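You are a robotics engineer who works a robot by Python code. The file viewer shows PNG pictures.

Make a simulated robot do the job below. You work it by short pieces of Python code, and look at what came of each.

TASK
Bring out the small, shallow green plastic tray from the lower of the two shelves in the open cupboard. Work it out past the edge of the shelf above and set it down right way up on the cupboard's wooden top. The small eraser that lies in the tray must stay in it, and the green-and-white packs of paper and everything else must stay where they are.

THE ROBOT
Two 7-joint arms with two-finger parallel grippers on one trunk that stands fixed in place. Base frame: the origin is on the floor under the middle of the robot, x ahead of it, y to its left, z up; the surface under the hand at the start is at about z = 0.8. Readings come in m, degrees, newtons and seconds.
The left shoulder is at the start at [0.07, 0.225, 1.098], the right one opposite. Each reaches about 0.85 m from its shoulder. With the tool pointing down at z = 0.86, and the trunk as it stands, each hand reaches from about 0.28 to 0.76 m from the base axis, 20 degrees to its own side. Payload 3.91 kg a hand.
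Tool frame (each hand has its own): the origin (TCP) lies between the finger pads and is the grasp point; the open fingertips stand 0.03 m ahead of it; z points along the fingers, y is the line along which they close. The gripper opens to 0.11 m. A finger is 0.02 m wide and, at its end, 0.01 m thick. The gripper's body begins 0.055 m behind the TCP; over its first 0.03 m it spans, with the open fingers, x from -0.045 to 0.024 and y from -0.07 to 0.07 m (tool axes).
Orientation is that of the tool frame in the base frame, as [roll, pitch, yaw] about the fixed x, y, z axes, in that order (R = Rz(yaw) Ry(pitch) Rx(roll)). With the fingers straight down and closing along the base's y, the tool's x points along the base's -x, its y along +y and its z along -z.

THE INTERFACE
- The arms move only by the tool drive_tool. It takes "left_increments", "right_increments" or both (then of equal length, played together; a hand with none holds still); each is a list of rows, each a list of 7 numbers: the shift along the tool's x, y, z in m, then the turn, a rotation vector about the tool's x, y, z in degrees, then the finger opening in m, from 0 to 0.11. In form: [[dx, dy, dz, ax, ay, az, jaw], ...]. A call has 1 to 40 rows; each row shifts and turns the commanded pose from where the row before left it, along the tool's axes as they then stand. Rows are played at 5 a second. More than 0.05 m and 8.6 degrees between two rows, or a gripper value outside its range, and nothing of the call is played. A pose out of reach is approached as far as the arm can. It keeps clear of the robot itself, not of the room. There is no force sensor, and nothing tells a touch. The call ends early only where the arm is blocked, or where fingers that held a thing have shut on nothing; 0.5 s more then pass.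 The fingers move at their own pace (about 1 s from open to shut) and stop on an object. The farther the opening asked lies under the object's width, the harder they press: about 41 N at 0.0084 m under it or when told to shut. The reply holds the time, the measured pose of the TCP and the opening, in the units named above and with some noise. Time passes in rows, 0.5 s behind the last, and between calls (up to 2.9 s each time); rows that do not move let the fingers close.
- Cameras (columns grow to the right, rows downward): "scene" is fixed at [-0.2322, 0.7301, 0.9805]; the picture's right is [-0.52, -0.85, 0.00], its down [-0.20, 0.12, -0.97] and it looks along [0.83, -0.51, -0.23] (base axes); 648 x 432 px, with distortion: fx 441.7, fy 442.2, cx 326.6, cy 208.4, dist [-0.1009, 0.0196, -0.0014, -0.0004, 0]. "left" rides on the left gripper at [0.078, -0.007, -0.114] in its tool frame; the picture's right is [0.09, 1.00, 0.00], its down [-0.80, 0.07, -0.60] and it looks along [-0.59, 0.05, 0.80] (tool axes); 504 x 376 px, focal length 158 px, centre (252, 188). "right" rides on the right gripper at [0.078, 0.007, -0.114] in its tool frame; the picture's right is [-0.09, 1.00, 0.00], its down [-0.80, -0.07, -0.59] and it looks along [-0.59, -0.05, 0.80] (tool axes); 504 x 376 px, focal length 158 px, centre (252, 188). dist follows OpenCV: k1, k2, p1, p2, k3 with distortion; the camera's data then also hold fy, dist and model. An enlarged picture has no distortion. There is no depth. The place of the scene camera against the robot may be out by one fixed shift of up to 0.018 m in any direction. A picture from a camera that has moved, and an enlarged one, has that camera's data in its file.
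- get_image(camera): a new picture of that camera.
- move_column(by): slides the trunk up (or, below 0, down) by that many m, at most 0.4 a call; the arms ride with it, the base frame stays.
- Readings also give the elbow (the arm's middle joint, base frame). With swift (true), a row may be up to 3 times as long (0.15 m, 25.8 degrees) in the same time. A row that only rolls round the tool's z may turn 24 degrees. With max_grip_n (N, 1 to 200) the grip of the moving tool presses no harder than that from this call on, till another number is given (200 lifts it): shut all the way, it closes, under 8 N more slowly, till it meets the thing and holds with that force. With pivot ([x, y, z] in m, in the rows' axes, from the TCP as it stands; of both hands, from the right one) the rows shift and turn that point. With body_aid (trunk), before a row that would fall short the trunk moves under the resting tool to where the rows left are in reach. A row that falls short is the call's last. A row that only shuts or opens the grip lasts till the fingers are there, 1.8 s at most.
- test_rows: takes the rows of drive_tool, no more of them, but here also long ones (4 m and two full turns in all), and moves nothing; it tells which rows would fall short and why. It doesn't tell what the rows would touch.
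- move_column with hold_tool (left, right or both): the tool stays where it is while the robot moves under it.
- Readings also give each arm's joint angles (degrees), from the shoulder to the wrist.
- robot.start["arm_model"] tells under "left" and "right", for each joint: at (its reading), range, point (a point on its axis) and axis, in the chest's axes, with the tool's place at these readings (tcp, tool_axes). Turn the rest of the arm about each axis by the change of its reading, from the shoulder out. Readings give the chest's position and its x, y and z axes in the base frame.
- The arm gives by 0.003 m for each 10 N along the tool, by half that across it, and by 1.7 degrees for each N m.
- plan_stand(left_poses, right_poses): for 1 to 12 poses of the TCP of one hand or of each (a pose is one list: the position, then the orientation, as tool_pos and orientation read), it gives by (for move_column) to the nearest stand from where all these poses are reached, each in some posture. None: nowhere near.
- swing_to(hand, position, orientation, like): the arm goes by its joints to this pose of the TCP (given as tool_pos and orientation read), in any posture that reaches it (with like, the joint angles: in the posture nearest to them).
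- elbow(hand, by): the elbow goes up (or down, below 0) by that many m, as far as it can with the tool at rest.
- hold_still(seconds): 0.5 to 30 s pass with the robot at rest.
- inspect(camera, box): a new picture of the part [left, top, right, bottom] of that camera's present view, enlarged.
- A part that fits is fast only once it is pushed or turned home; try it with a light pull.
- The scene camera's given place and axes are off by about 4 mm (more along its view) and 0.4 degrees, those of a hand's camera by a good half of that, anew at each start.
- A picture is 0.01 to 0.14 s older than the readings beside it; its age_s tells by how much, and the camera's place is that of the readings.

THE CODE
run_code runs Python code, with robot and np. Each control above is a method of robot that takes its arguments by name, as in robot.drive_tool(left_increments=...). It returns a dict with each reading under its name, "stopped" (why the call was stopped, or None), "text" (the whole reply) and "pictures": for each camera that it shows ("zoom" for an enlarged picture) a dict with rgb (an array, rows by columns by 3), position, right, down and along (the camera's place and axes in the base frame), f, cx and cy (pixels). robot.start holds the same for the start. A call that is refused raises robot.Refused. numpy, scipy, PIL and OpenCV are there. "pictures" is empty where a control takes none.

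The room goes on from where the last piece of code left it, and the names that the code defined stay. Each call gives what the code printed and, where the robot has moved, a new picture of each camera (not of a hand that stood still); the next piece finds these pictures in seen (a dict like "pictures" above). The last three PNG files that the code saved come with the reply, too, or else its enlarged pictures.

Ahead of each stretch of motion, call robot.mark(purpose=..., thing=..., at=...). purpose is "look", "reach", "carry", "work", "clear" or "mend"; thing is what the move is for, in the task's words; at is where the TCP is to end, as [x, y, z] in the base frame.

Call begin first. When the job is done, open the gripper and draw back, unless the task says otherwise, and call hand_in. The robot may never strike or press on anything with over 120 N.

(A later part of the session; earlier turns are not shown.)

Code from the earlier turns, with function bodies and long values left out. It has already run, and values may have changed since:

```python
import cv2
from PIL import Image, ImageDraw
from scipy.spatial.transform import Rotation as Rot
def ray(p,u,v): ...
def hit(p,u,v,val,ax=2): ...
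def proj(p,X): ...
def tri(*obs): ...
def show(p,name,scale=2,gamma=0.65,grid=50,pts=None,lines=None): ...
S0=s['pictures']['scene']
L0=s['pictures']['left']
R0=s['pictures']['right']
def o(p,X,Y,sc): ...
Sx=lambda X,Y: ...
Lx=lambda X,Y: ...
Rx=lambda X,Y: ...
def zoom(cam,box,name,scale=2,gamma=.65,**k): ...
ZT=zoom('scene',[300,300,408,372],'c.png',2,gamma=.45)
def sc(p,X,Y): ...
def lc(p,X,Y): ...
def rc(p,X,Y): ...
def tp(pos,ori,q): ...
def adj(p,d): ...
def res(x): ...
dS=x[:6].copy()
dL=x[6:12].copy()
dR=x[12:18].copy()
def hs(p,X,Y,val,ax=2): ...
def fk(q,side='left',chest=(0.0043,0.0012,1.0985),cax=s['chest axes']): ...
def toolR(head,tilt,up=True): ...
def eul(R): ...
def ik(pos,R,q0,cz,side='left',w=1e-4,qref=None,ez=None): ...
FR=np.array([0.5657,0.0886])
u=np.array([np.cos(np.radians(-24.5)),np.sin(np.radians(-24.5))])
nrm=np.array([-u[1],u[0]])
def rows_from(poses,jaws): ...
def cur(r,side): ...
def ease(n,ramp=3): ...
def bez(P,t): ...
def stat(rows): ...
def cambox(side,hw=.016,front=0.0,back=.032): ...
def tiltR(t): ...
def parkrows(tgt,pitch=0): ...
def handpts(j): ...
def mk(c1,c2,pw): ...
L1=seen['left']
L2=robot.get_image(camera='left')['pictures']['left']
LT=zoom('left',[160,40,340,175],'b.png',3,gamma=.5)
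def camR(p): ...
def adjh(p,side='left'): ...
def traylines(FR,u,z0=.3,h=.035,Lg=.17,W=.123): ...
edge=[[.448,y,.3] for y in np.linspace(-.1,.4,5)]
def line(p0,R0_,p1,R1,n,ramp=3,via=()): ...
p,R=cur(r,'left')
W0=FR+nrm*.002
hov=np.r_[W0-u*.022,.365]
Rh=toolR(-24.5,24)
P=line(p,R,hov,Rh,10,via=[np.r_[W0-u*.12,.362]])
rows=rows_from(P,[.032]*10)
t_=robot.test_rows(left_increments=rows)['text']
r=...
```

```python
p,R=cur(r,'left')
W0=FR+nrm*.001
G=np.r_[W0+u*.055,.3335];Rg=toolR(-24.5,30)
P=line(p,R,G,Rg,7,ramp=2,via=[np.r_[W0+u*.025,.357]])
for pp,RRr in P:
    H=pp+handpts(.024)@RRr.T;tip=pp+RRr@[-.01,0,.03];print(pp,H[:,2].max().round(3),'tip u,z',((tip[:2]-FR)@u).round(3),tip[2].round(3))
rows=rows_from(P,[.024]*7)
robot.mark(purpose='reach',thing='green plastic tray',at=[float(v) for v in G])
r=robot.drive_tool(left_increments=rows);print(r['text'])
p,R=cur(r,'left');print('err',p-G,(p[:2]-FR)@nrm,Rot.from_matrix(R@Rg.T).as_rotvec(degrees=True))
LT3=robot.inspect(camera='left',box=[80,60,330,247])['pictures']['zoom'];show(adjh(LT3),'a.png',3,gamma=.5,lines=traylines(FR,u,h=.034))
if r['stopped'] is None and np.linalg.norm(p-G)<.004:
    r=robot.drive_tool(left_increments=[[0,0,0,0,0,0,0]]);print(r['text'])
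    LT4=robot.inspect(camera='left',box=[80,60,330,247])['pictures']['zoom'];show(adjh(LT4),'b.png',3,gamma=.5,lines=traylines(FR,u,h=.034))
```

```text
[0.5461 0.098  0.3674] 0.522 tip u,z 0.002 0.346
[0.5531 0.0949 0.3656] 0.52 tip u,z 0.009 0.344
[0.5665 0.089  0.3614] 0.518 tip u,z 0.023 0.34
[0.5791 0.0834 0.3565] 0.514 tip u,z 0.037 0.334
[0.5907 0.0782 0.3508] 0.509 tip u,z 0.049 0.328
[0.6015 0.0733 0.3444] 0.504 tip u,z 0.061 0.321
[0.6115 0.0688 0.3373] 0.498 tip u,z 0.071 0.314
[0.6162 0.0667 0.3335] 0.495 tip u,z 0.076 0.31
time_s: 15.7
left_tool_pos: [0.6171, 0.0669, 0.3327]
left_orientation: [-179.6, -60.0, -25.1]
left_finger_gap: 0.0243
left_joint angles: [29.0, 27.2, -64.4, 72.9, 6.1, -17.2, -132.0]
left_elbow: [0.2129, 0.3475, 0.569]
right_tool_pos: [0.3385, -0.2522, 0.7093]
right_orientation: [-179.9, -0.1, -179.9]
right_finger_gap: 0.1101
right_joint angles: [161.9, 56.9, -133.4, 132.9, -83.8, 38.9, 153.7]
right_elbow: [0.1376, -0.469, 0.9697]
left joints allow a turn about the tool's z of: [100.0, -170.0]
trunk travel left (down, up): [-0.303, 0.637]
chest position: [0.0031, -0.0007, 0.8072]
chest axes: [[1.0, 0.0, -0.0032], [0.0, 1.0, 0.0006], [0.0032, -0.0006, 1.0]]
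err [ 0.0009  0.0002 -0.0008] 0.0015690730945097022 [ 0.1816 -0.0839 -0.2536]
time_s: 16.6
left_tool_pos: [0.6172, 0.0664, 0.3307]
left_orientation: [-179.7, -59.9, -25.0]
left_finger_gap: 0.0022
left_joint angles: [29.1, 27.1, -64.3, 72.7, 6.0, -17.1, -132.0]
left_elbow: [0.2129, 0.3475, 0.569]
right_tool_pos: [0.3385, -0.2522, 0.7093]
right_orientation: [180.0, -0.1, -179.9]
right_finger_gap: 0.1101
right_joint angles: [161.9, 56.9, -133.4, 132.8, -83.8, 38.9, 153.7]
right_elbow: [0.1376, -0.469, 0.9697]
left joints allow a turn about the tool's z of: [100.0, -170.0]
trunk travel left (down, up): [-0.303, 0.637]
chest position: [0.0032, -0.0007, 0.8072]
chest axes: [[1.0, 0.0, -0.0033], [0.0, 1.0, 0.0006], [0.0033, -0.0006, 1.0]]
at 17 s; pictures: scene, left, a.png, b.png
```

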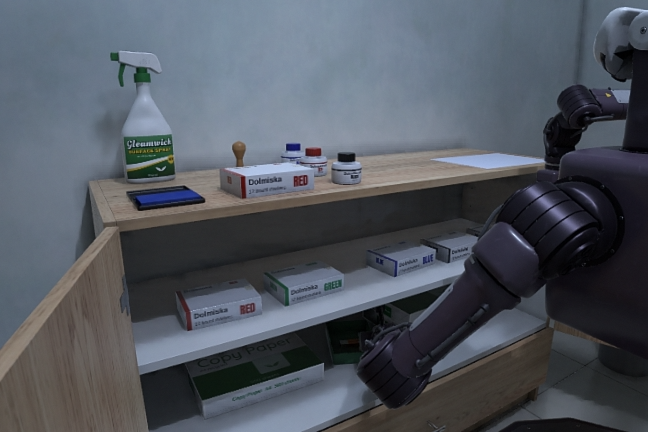

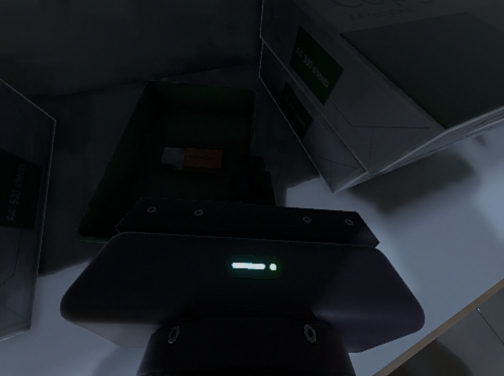

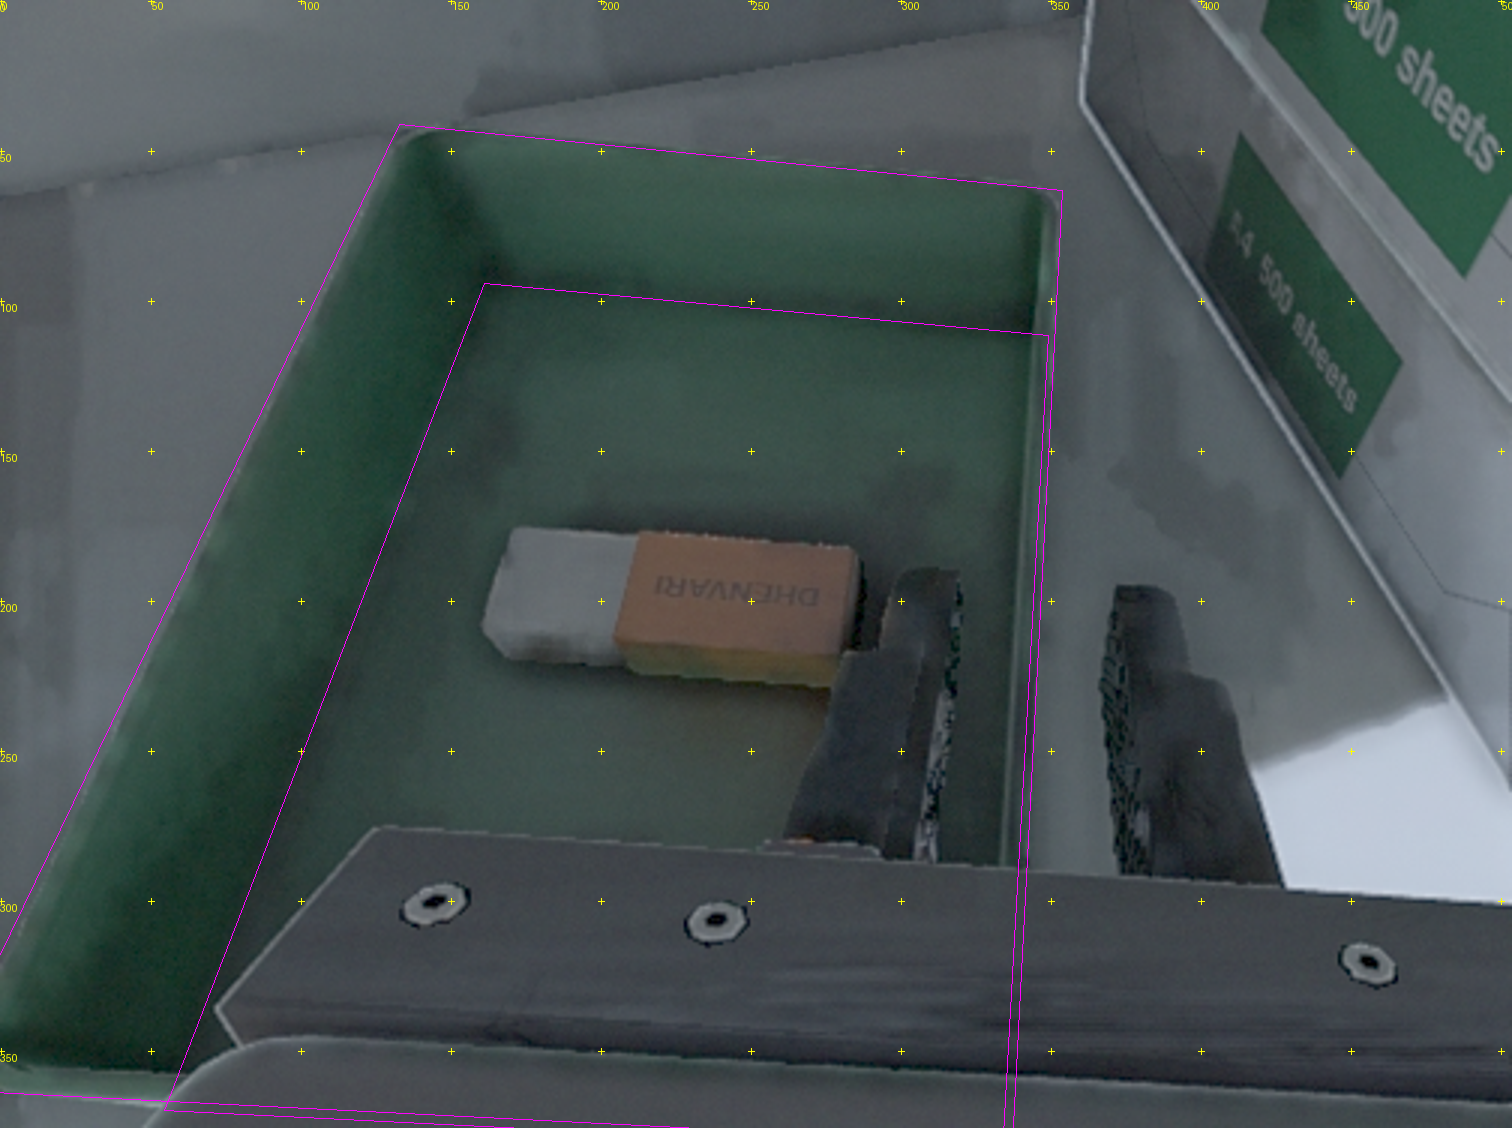

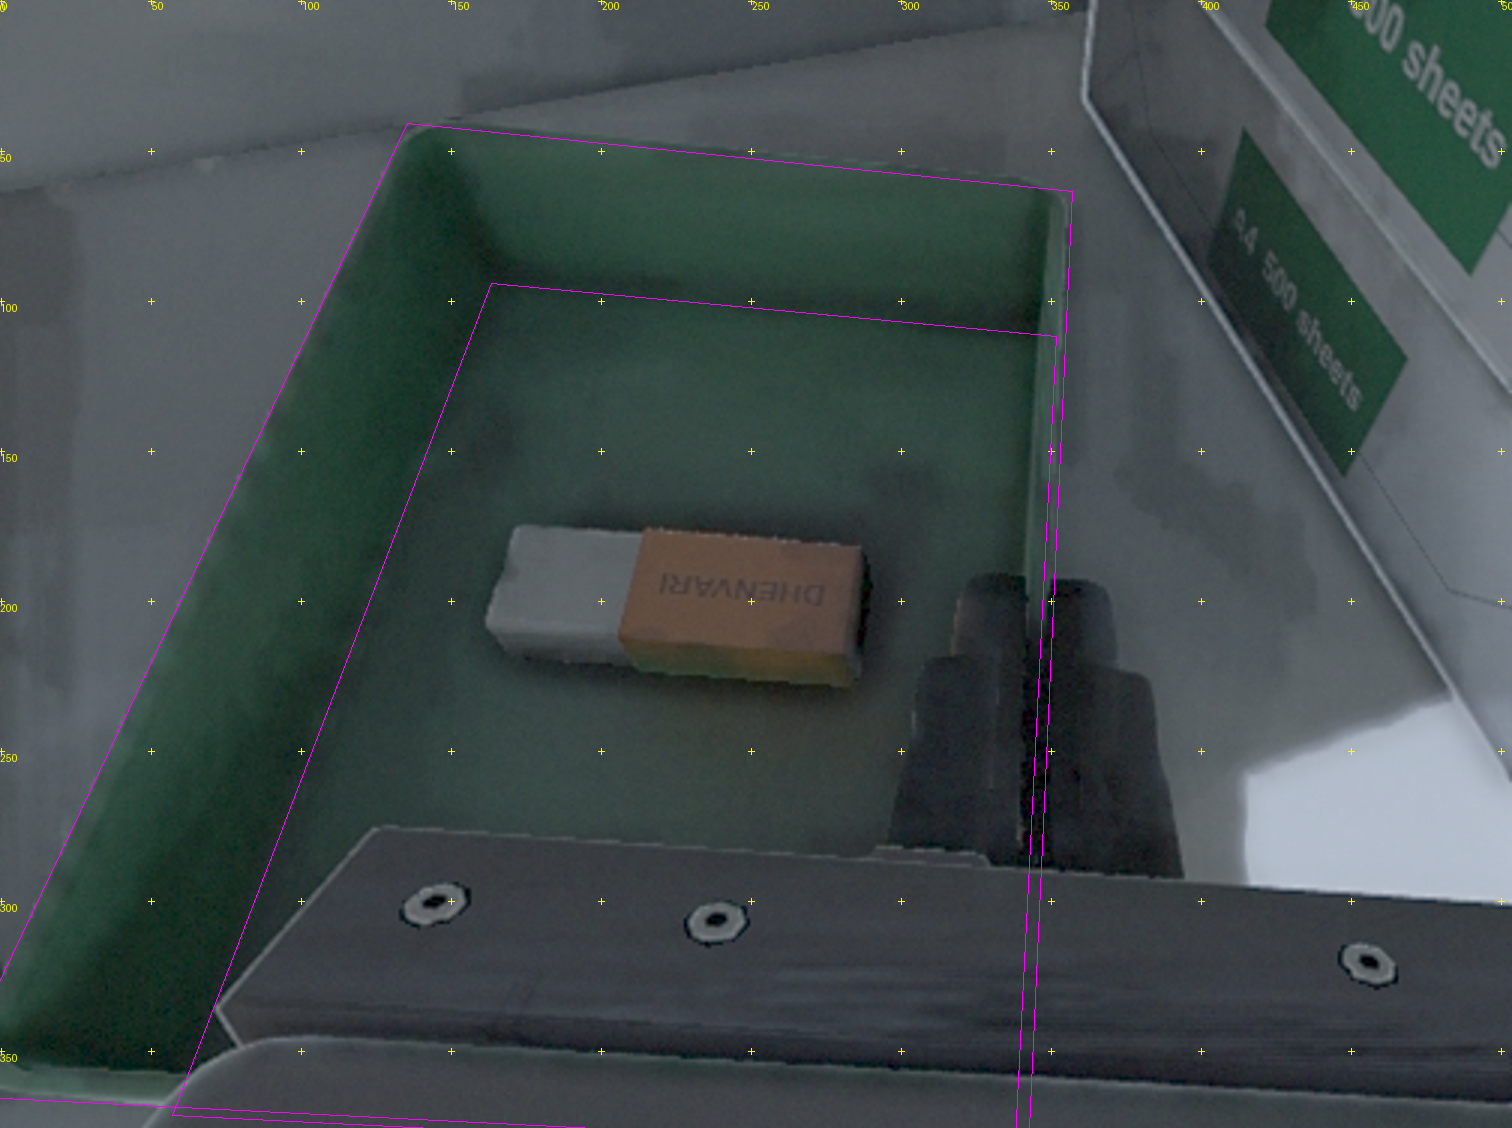

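```python
pg,Rg_=cur(r,'left')
C=[FR,FR+u*.17,FR+u*.17+nrm*.123,FR+nrm*.123,FR]
trayW=np.array([np.r_[a+(b-a)*t,z] for a,b in zip(C[:-1],C[1:]) for t in np.linspace(0,1,9) for z in(.3,.335)])
trayT=(trayW-pg)@Rg_
Sa=adj(S0,dS);Sb=dict(Sa);Sb['position']=Sa['position']+[0,0,.291]
print('chest corner',tri((Sa,568,131),(Sb,546,312)))
for yy in(.1,.125,.15): print(hit(Sa,568,131,yy,1),hit(Sa,562,156,yy,1))
def boxd(Pt,lo,hi): return np.linalg.norm(np.maximum(0,np.maximum(np.array(lo)-Pt,Pt-np.array(hi))),axis=1).min()
OB={'lpack':([.572,.25,.3],[.8,.55,.35]),'rpack':([.583,-.33,.3],[.8,-.02,.4]),'upshelf':([.459,-.5,.534],[.83,.7,.552]),'top':([.447,-.5,.782],[.83,.7,.801]),'ink':([.483,.196,.8],[.8,.275,.863]),'floor':([.447,-.5,.2],[.83,.7,.3])}
def clear(P,j=.002,tray=True):
    out={}
    for k,(lo,hi) in OB.items():
        out[k]=[round(float(min(boxd(p+X@R.T,lo,hi) for p,R in P)),3) for X in([handpts(j)]+([trayT] if tray else []))]
    return out
Rz=lambda a:Rot.from_euler('z',a,degrees=True).as_matrix()
from scipy.interpolate import PchipInterpolator
def path(keys,R0_,n,ramp=3):
    K=np.array(keys,float);sl=np.r_[0,np.cumsum(np.linalg.norm(np.diff(K[:,:3],axis=0),axis=1))]
    f=PchipInterpolator(sl/sl[-1],K)
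    return [(k[:3],Rz(k[3])@R0_) for k in f(ease(n,ramp))]
outK=[[*pg,0],[.607,.068,.344,0],[.54,.078,.348,0],[.44,.092,.352,-2],[.34,.115,.385,-9],[.275,.132,.43,-14],[.252,.14,.465,-16]]
P1=path(outK,Rg_,19,4);print(clear(P1))
e=P1[-1];print('max x',(e[0]+trayT@e[1].T)[:,0].max(),'wrist',e[0]-.19*e[1][:,2])
inK=[[*e[0],-16],[.33,.07,.47,-14],[.45,.0,.465,-6],[.545,-.03,.445,0],[.55,-.032,.432,0]]
P2=path(inK,Rg_,17,3);print(clear([(p+[0,0,.4],R) for p,R in P2[:-2]]));print((P2[-1][0]+trayT@P2[-1][1].T).min(0),(P2[-1][0]+trayT@P2[-1][1].T).max(0))
rows1=rows_from(P1,[0]*19);rows2=rows_from(P2,[0]*17)
print(stat(rows1),robot.test_rows(left_increments=rows1+rows2)['text'])
q=np.array(r['left_joint angles'])
for p_,R_ in (P1+P2)[::3]:
    q,e_=ik(p_,R_,q,.807,w=3e-4);J=fk(q,'left',(.003,0,.807))[2];print(q.round(0),round(e_,4),J[3],J[4],J[5])
```

```text
chest corner (array([0.131 , 0.0948, 0.9268]), [0.0011, 0.0011])
[0.1293 0.1    0.9271] [0.1344 0.1    0.8899]
[0.1151 0.125  0.9288] [0.12   0.125  0.8931]
[0.1008 0.15   0.9306] [0.1055 0.15   0.8963]
{'lpack': [0.078, 0.043], 'rpack': [0.045, 0.038], 'upshelf': [0.024, 0.077], 'top': [0.271, 0.314], 'ink': [0.3, 0.339], 'floor': [0.007, 0.0]}
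max x 0.41776529605493185 wrist [0.1273 0.2471 0.5603]
{'lpack': [0.526, 0.491], 'rpack': [0.425, 0.418], 'upshelf': [0.273, 0.266], 'top': [0.024, 0.017], 'ink': [0.112, 0.065], 'floor': [0.525, 0.518]}
[ 0.4985 -0.0803  0.4013] [0.7042 0.1021 0.4363]
(19, np.float64(0.0277), np.float64(1.98)) every row is in reach
[  29.   27.  -64.   72.    6.  -17. -132.] 0.0 [0.2111 0.3428 0.5704] [0.4103 0.1776 0.4492] [0.4665 0.1338 0.4259]
[  26.   32.  -64.   82.    8.  -21. -132.] 0.0 [0.1928 0.3673 0.5736] [0.3821 0.1854 0.4609] [0.437  0.1383 0.4413]
[  18.   41.  -67.   97.   17.  -24. -136.] 0.0001 [0.1483 0.4067 0.5819] [0.3025 0.1993 0.46  ] [0.3571 0.1505 0.4444]
[  10.   49.  -71.  107.   25.  -23. -141.] 0.0001 [0.1118 0.4381 0.6004] [0.2279 0.2157 0.4637] [0.2829 0.1672 0.4482]
[   4.   60.  -75.  119.   31.  -18. -145.] 0.0001 [0.0852 0.4755 0.643 ] [0.164  0.2465 0.4915] [0.2171 0.1973 0.4722]
[  -2.   73.  -79.  131.   36.  -12. -151.] 0.0001 [0.0691 0.5051 0.7002] [0.1078 0.2749 0.5354] [0.1589 0.226  0.5106]
[  -5.   84.  -82.  141.   39.   -8. -154.] 0.0 [0.0669 0.5203 0.7552] [0.0789 0.2922 0.5836] [0.1285 0.2441 0.5543]
[  -5.   84.  -81.  142.   38.   -9. -154.] 0.0 [0.0675 0.5204 0.7559] [0.0822 0.2891 0.5888] [0.1315 0.24   0.5609]
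[   2.   72.  -77.  140.   31.  -22. -152.] 0.0001 [0.078  0.5042 0.6982] [0.1287 0.2501 0.5778] [0.1762 0.1936 0.5647]
[  10.   59.  -73.  133.   23.  -34. -148.] 0.0001 [0.1053 0.4707 0.639 ] [0.1856 0.2064 0.5659] [0.2294 0.1456 0.5648]
[  17.   45.  -69.  124.   18.  -41. -145.] 0.0001 [0.1396 0.4236 0.5936] [0.2419 0.1596 0.5553] [0.2846 0.0984 0.5619]
[  22.   33.  -66.  111.   14.  -45. -142.] 0.0001 [0.1753 0.3734 0.5689] [0.3041 0.1193 0.5469] [0.3483 0.0594 0.5556]
[  26.   25.  -65.   98.   12.  -42. -140.] 0.0 [0.1994 0.3355 0.5603] [0.3491 0.0941 0.5304] [0.3967 0.0364 0.5358]
at 17 s; pictures: scene
```

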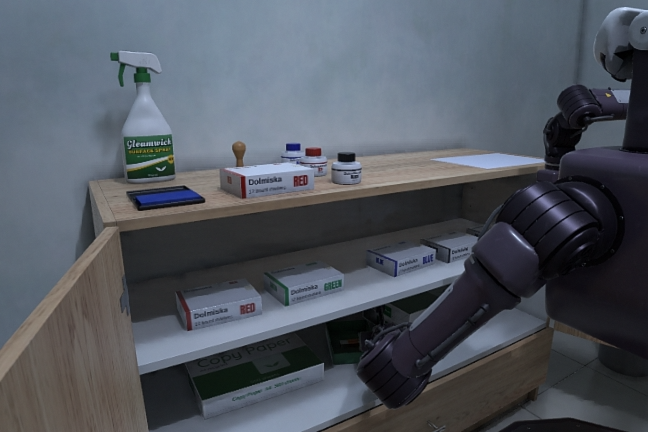

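```python
P1=path([[*pg,0],[.607,.068,.344,0],[.55,.076,.347,0],[.46,.089,.35,-1.5]],Rg_,9,3)
print(clear(P1[1:]))
robot.mark(purpose='carry',thing='green plastic tray',at=[.46,.089,.35])
r=robot.drive_tool(left_increments=rows_from(P1,[0]*9));print(r['text'])
def held_lines(r):
    p,R=cur(r,'left');return [[p+R@(Rg_.T@(np.array(q)-pg)) for q in L] for L in traylines(FR,u,h=.034)]
LT5=robot.inspect(camera='left',box=[80,60,330,247])['pictures']['zoom'];show(adjh(LT5),'a.png',3,gamma=.5,lines=held_lines(r))
```

```text
{'lpack': [0.079, 0.044], 'rpack': [0.048, 0.039], 'upshelf': [0.025, 0.18], 'top': [0.272, 0.428], 'ink': [0.3, 0.446], 'floor': [0.015, 0.008]}
time_s: 19.0
left_tool_pos: [0.4606, 0.0904, 0.3518]
left_orientation: [-179.7, -59.9, -26.5]
left_finger_gap: 0.0022
left_joint angles: [13.1, 46.4, -70.0, 103.9, 22.6, -23.4, -138.7]
left_elbow: [0.1282, 0.4283, 0.5923]
right_tool_pos: [0.3386, -0.252, 0.7093]
right_orientation: [-179.9, -0.1, -179.9]
right_finger_gap: 0.1101
right_joint angles: [161.8, 56.8, -133.4, 132.7, -83.8, 38.9, 153.7]
right_elbow: [0.1376, -0.469, 0.9697]
left joints allow a turn about the tool's z of: [40.0, -280.0]
trunk travel left (down, up): [-0.303, 0.637]
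chest position: [0.0027, -0.0005, 0.8072]
chest axes: [[1.0, 0.0, -0.0027], [0.0, 1.0, 0.0003], [0.0027, -0.0003, 1.0]]
at 19 s; pictures: scene, left, a.png
```

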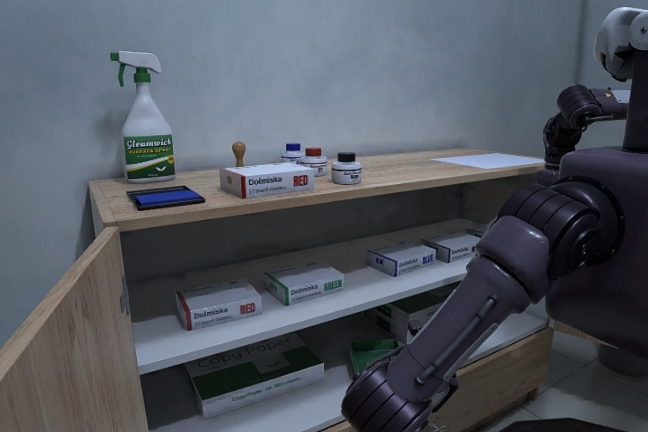

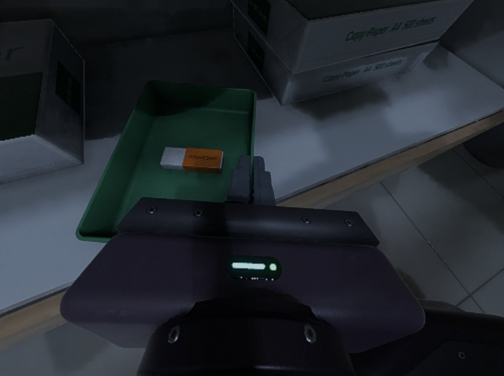

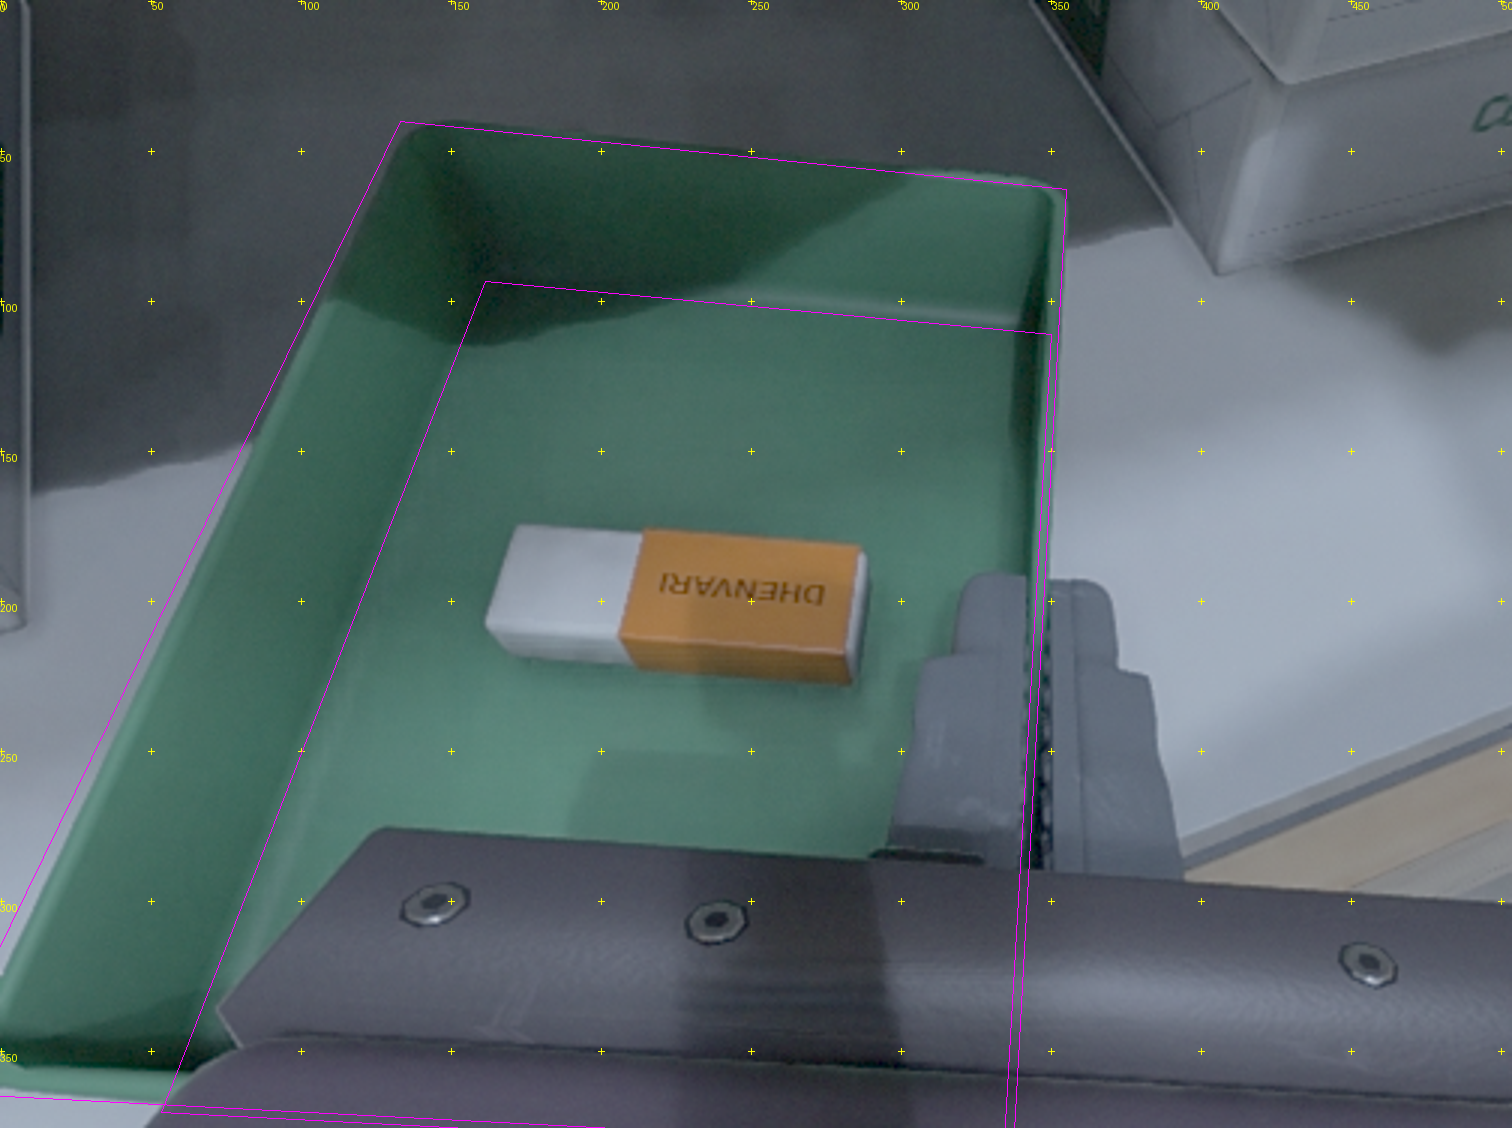

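```python
p,R=cur(r,'left')
P1=path([[*p,0],[.35,.112,.38,-7],[.278,.132,.425,-12.5],[.252,.141,.457,-14.5]],R,13,3)
print(clear(P1));rows=rows_from(P1,[0]*13);t_=robot.test_rows(left_increments=rows)['text'];print(t_)
if t_.startswith('every'):
    robot.mark(purpose='carry',thing='green plastic tray',at=[.252,.141,.457])
    r=robot.drive_tool(left_increments=rows);print(r['text'])
    p,R=cur(r,'left');mx=(p+trayT@R.T)[:,0].max();print('tray max x',mx)
    LT6=robot.inspect(camera='left',box=[80,60,330,247])['pictures']['zoom'];show(adjh(LT6),'a.png',2,gamma=.6,lines=held_lines(r))
    if r['stopped'] is None and mx<.425 and r['left_finger_gap']>.0015:
        robot.mark(purpose='carry',thing='green plastic tray',at=[.252,.141,.857])
        r=robot.move_column(by=0.4);print(r['text'])
        LT7=robot.inspect(camera='left',box=[80,60,330,247])['pictures']['zoom'];show(adjh(LT7),'b.png',2,gamma=.6,lines=held_lines(r))
```

```text
{'lpack': [0.148, 0.07], 'rpack': [0.132, 0.063], 'upshelf': [0.046, 0.084], 'top': [0.272, 0.322], 'ink': [0.301, 0.347], 'floor': [0.028, 0.021]}
every row is in reach
time_s: 22.1
left_tool_pos: [0.2509, 0.1401, 0.4563]
left_orientation: [179.9, -60.0, -40.8]
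left_finger_gap: 0.0022
left_joint angles: [-6.8, 84.1, -81.7, 140.4, 39.6, -6.3, -154.5]
left_elbow: [0.066, 0.5239, 0.7565]
right_tool_pos: [0.3385, -0.2516, 0.7094]
right_orientation: [-179.9, -0.1, -179.9]
right_finger_gap: 0.1101
right_joint angles: [161.7, 56.7, -133.4, 132.6, -83.7, 38.9, 153.6]
right_elbow: [0.1376, -0.469, 0.9697]
left joints allow a turn about the tool's z of: [10.0, -320.0]
trunk travel left (down, up): [-0.303, 0.637]
chest position: [0.0025, -0.0004, 0.8071]
chest axes: [[1.0, 0.0, -0.0019], [0.0, 1.0, -0.0002], [0.0019, 0.0002, 1.0]]
tray max x 0.41671645788763745
time_s: 27.5
left_tool_pos: [0.2508, 0.1398, 0.8564]
left_orientation: [179.8, -59.8, -40.7]
left_finger_gap: 0.0022
left_joint angles: [-6.4, 84.1, -82.1, 140.6, 39.7, -6.5, -154.6]
left_elbow: [0.0684, 0.5225, 1.1569]
right_tool_pos: [0.3399, -0.2516, 1.1098]
right_orientation: [-179.9, -0.1, -179.9]
right_finger_gap: 0.1101
right_joint angles: [161.8, 56.9, -133.3, 132.7, -83.9, 39.0, 153.6]
right_elbow: [0.139, -0.4684, 1.3711]
trunk travel left (down, up): [-0.703, 0.237]
chest position: [0.0023, 0.0006, 1.2066]
chest axes: [[1.0, 0.0, -0.002], [0.0, 1.0, -0.0002], [0.002, 0.0002, 1.0]]
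at 28 s; pictures: scene, right, left, a.png, b.png
```

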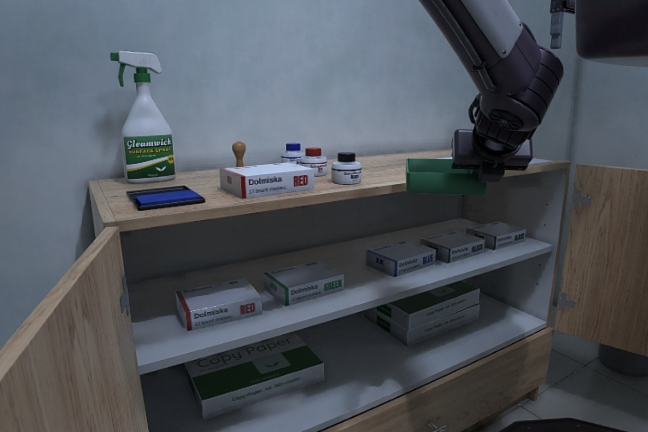

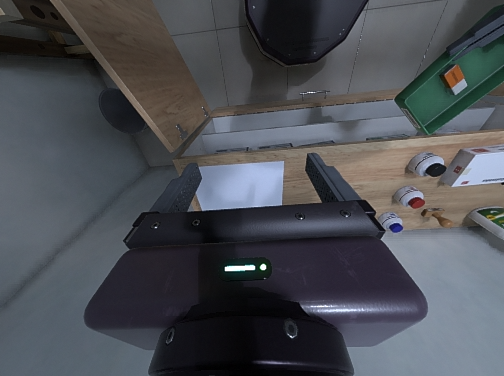

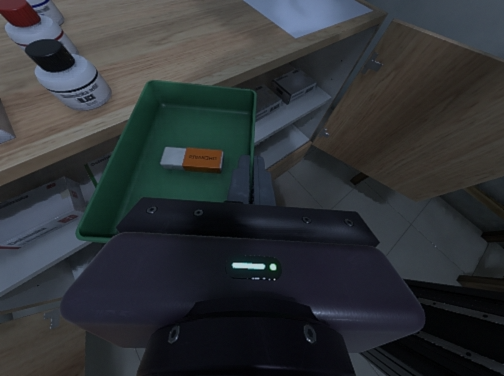

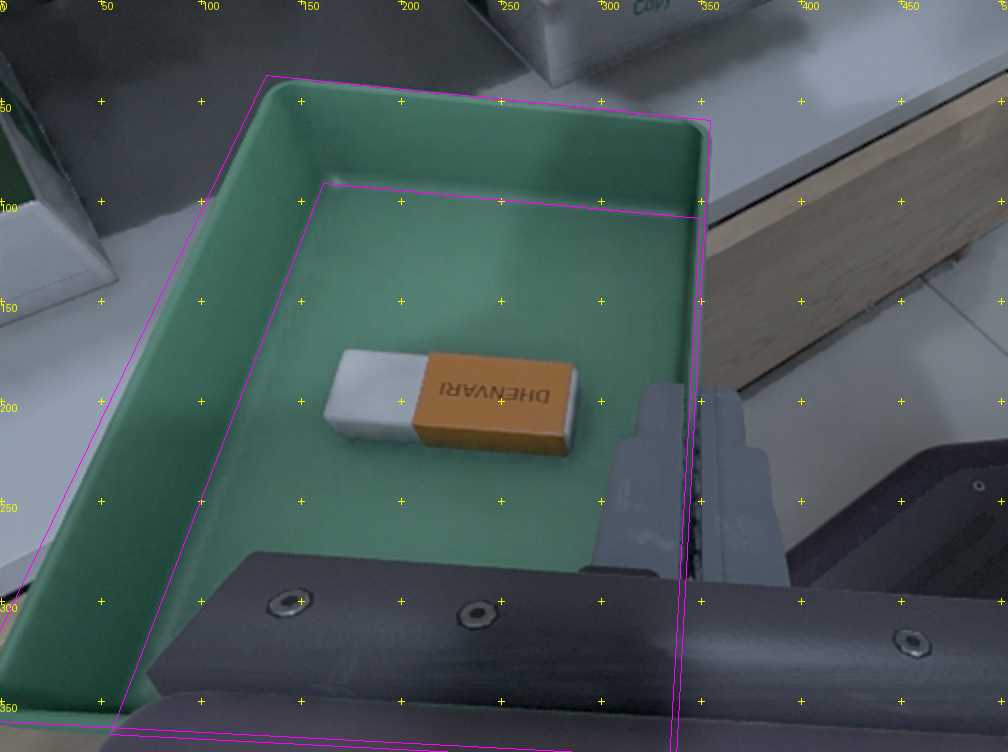

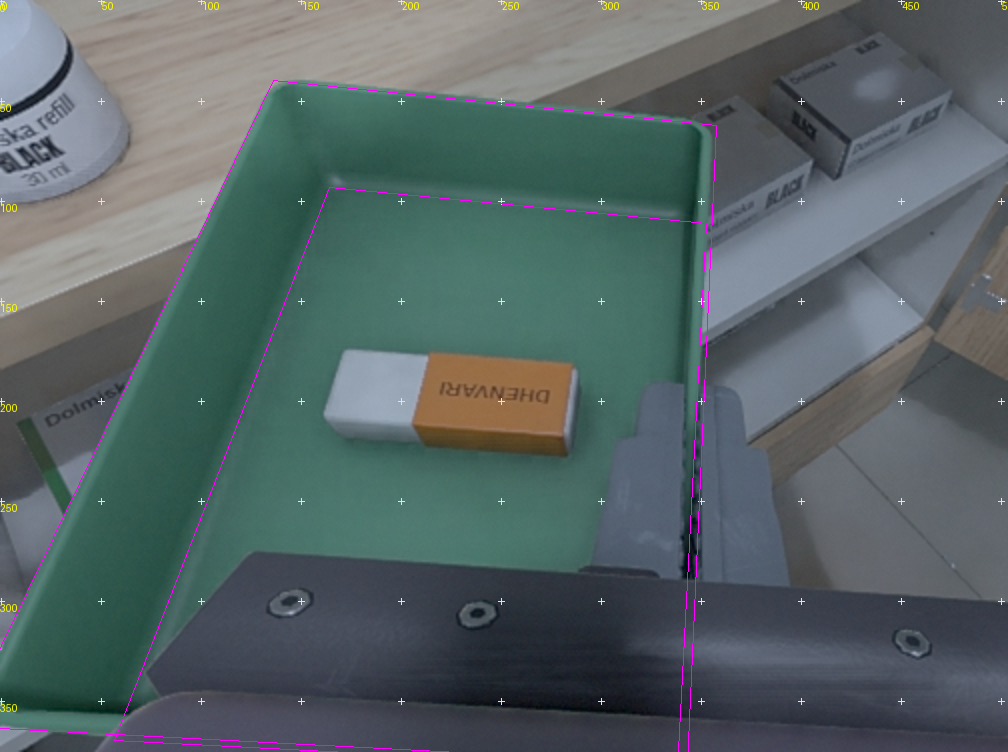

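```python
p,R=cur(r,'left')
PA=path([[*p,0],[.33,.07,.868,2],[.45,.0,.866,10],[.53,-.027,.853,15],[.55,-.032,.84,16]],R,15,3)
Rf=PA[-1][1];corr=Rot.from_matrix(Rg_@Rf.T).as_rotvec();print(np.degrees(corr))
PA=[(pp,Rot.from_rotvec(corr*.6*i/15).as_matrix()@RRr) for i,(pp,RRr) in enumerate(PA)]
PA+=[(np.array([.55,-.032,z]),PA[-1][1]) for z in(.8355,.8325,.831)]
print(clear(PA[:-4]));rows=rows_from(PA,[0]*18);t_=robot.test_rows(left_increments=rows)['text'];print(t_,stat(rows))
if t_.startswith('every'):
    robot.mark(purpose='carry',thing='green plastic tray',at=[.55,-.032,.831])
    r=robot.drive_tool(left_increments=rows);print(r['text'])
    LT8=robot.inspect(camera='left',box=[80,60,330,247])['pictures']['zoom'];show(adjh(LT8),'a.png',2,gamma=.7,lines=held_lines(r))
    ZP=robot.inspect(camera='scene',box=[365,125,473,197])['pictures']['zoom']
    HL=held_lines(r);show(adj(ZP,dS),'b.png',2,gamma=.7,pts=[[q[0],q[1],.801] for q in HL[0]]);print(np.array(HL[0]))
```

```text
[ 0.1859 -0.1963  0.1324]
{'lpack': [0.523, 0.488], 'rpack': [0.422, 0.415], 'upshelf': [0.27, 0.263], 'top': [0.021, 0.014], 'ink': [0.112, 0.065], 'floor': [0.522, 0.515]}
every row is in reach (18, np.float64(0.028), np.float64(1.84))
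time_s: 31.3
left_tool_pos: [0.5497, -0.0339, 0.8326]
left_orientation: [-179.7, -59.9, -25.1]
left_finger_gap: 0.0022
left_joint angles: [25.7, 24.7, -64.9, 96.8, 12.8, -41.2, -140.6]
left_elbow: [0.197, 0.3344, 0.9569]
right_tool_pos: [0.3394, -0.2523, 1.1104]
right_orientation: [180.0, -0.1, -179.9]
right_finger_gap: 0.1101
right_joint angles: [162.1, 57.1, -133.2, 133.0, -84.1, 39.1, 153.7]
right_elbow: [0.1388, -0.4705, 1.3705]
left joints allow a turn about the tool's z of: [130.0, -120.0]
trunk travel left (down, up): [-0.703, 0.237]
chest position: [0.0036, -0.0002, 1.2073]
chest axes: [[1.0, 0.0001, -0.0025], [-0.0001, 1.0, 0.0008], [0.0025, -0.0008, 1.0]]
[[ 0.4982 -0.0116  0.8019]
 [ 0.6528 -0.0824  0.8019]
 [ 0.704   0.0295  0.8019]
 [ 0.5494  0.1002  0.8019]
 [ 0.4982 -0.0116  0.8019]]
at 31 s; pictures: scene, left, a.png, b.png
```

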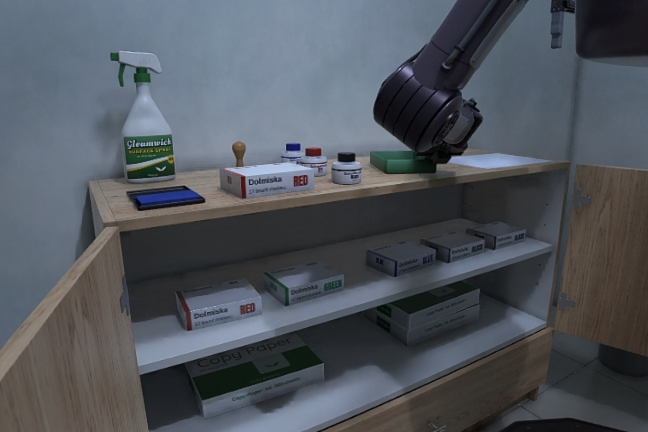

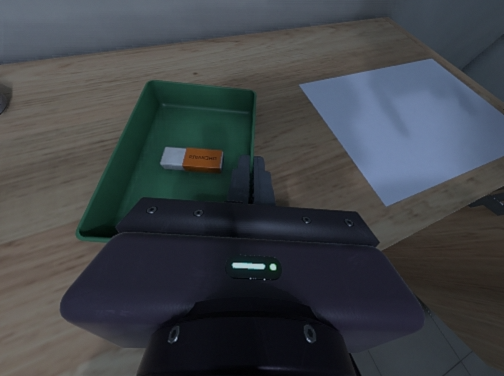

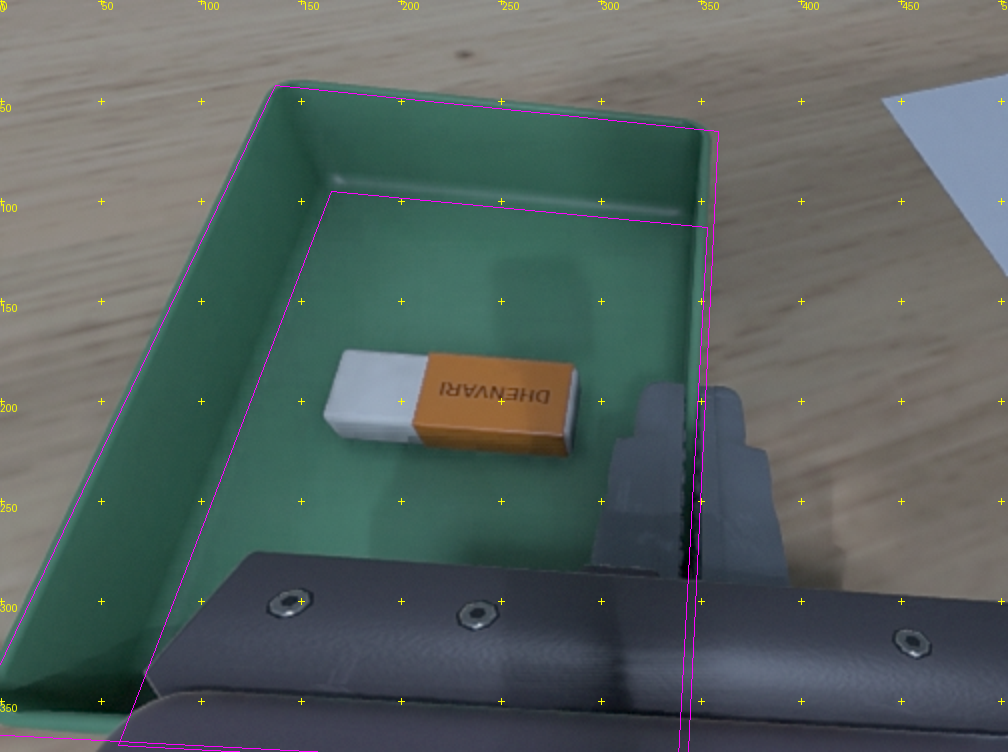

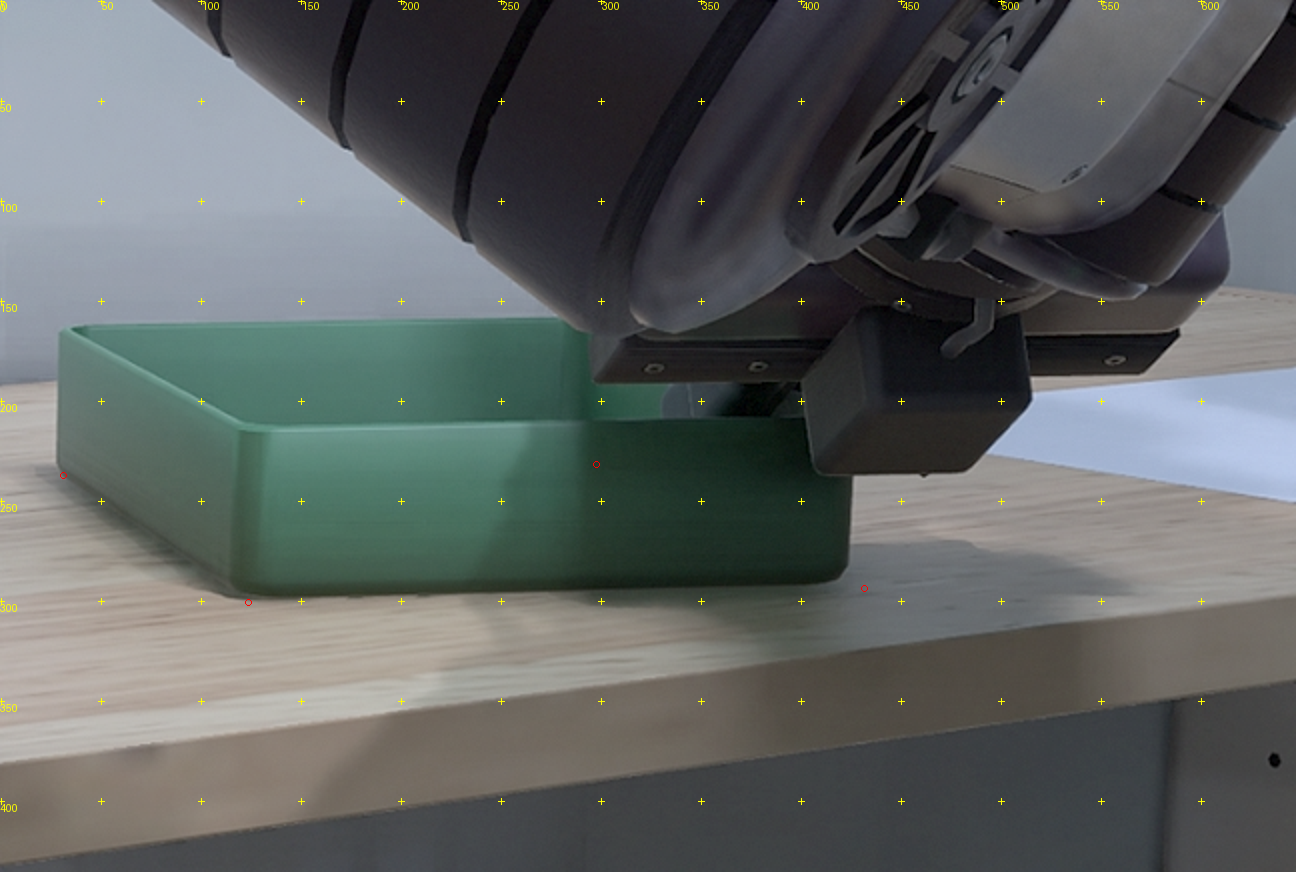

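```python
p,R=cur(r,'left')
end=np.r_[p[:2]-u*.13,.925]
robot.mark(purpose='clear',thing='green plastic tray',at=[float(v) for v in end])
p1=p-[0,0,.0015]
P=[(p,R),(p1,R),(p1,R),(p1,R)]+line(p1,R,end,R,9,via=[np.r_[p[:2]-u*.025,.895]])
rows=rows_from(P,[0,0,.024,.024]+[.024]*4+[.03,.04,.05,.06,.06])
for (pp,_),row in zip(P[1:],rows):
    tip=pp+R@[-.01,0,.03];print(((tip[:2]-p[:2])@u).round(3),tip[2].round(3),row[-1])
r=robot.drive_tool(left_increments=rows);print(r['text'])
zoom('scene',[340,110,500,215],'a.png',2,gamma=.7,grid=0)
zoom('left',[100,30,360,225],'b.png',2,gamma=.7,grid=0)
S9=robot.get_image(camera='scene')['pictures']['scene']
g=lambda p:cv2.cvtColor((255*(p['rgb']/255.)**.6).astype(np.uint8),cv2.COLOR_RGB2GRAY)
Image.fromarray(np.dstack([g(S0),g(S9),g(S9)])).resize((1296,864),Image.BICUBIC).save('c.png')
```

```text
0.021 0.807 0.0
0.021 0.807 0.0
0.021 0.807 0.024
0.021 0.807 0.024
0.018 0.813 0.024
0.012 0.825 0.024
0.0 0.841 0.024
-0.015 0.856 0.024
-0.034 0.869 0.03
-0.056 0.881 0.04
-0.081 0.892 0.05
-0.099 0.898 0.06
-0.109 0.901 0.06
time_s: 34.7
left_tool_pos: [0.4309, 0.0216, 0.9229]
left_orientation: [180.0, -60.1, -24.8]
left_finger_gap: 0.06
left_joint angles: [18.9, 44.1, -69.8, 131.1, 28.7, -53.8, -150.1]
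left_elbow: [0.151, 0.4164, 0.9924]
right_tool_pos: [0.3403, -0.2516, 1.109]
right_orientation: [180.0, -0.2, -179.9]
right_finger_gap: 0.1101
right_joint angles: [161.8, 57.0, -133.3, 132.9, -83.9, 38.9, 153.7]
right_elbow: [0.1367, -0.4685, 1.3721]
left joints allow a turn about the tool's z of: [120.0, -190.0]
trunk travel left (down, up): [-0.703, 0.237]
chest position: [0.0036, 0.0001, 1.2076]
chest axes: [[1.0, 0.0, -0.0025], [0.0, 1.0, 0.0005], [0.0025, -0.0005, 1.0]]
at 35 s; pictures: scene, left, a.png, b.png, c.png
```

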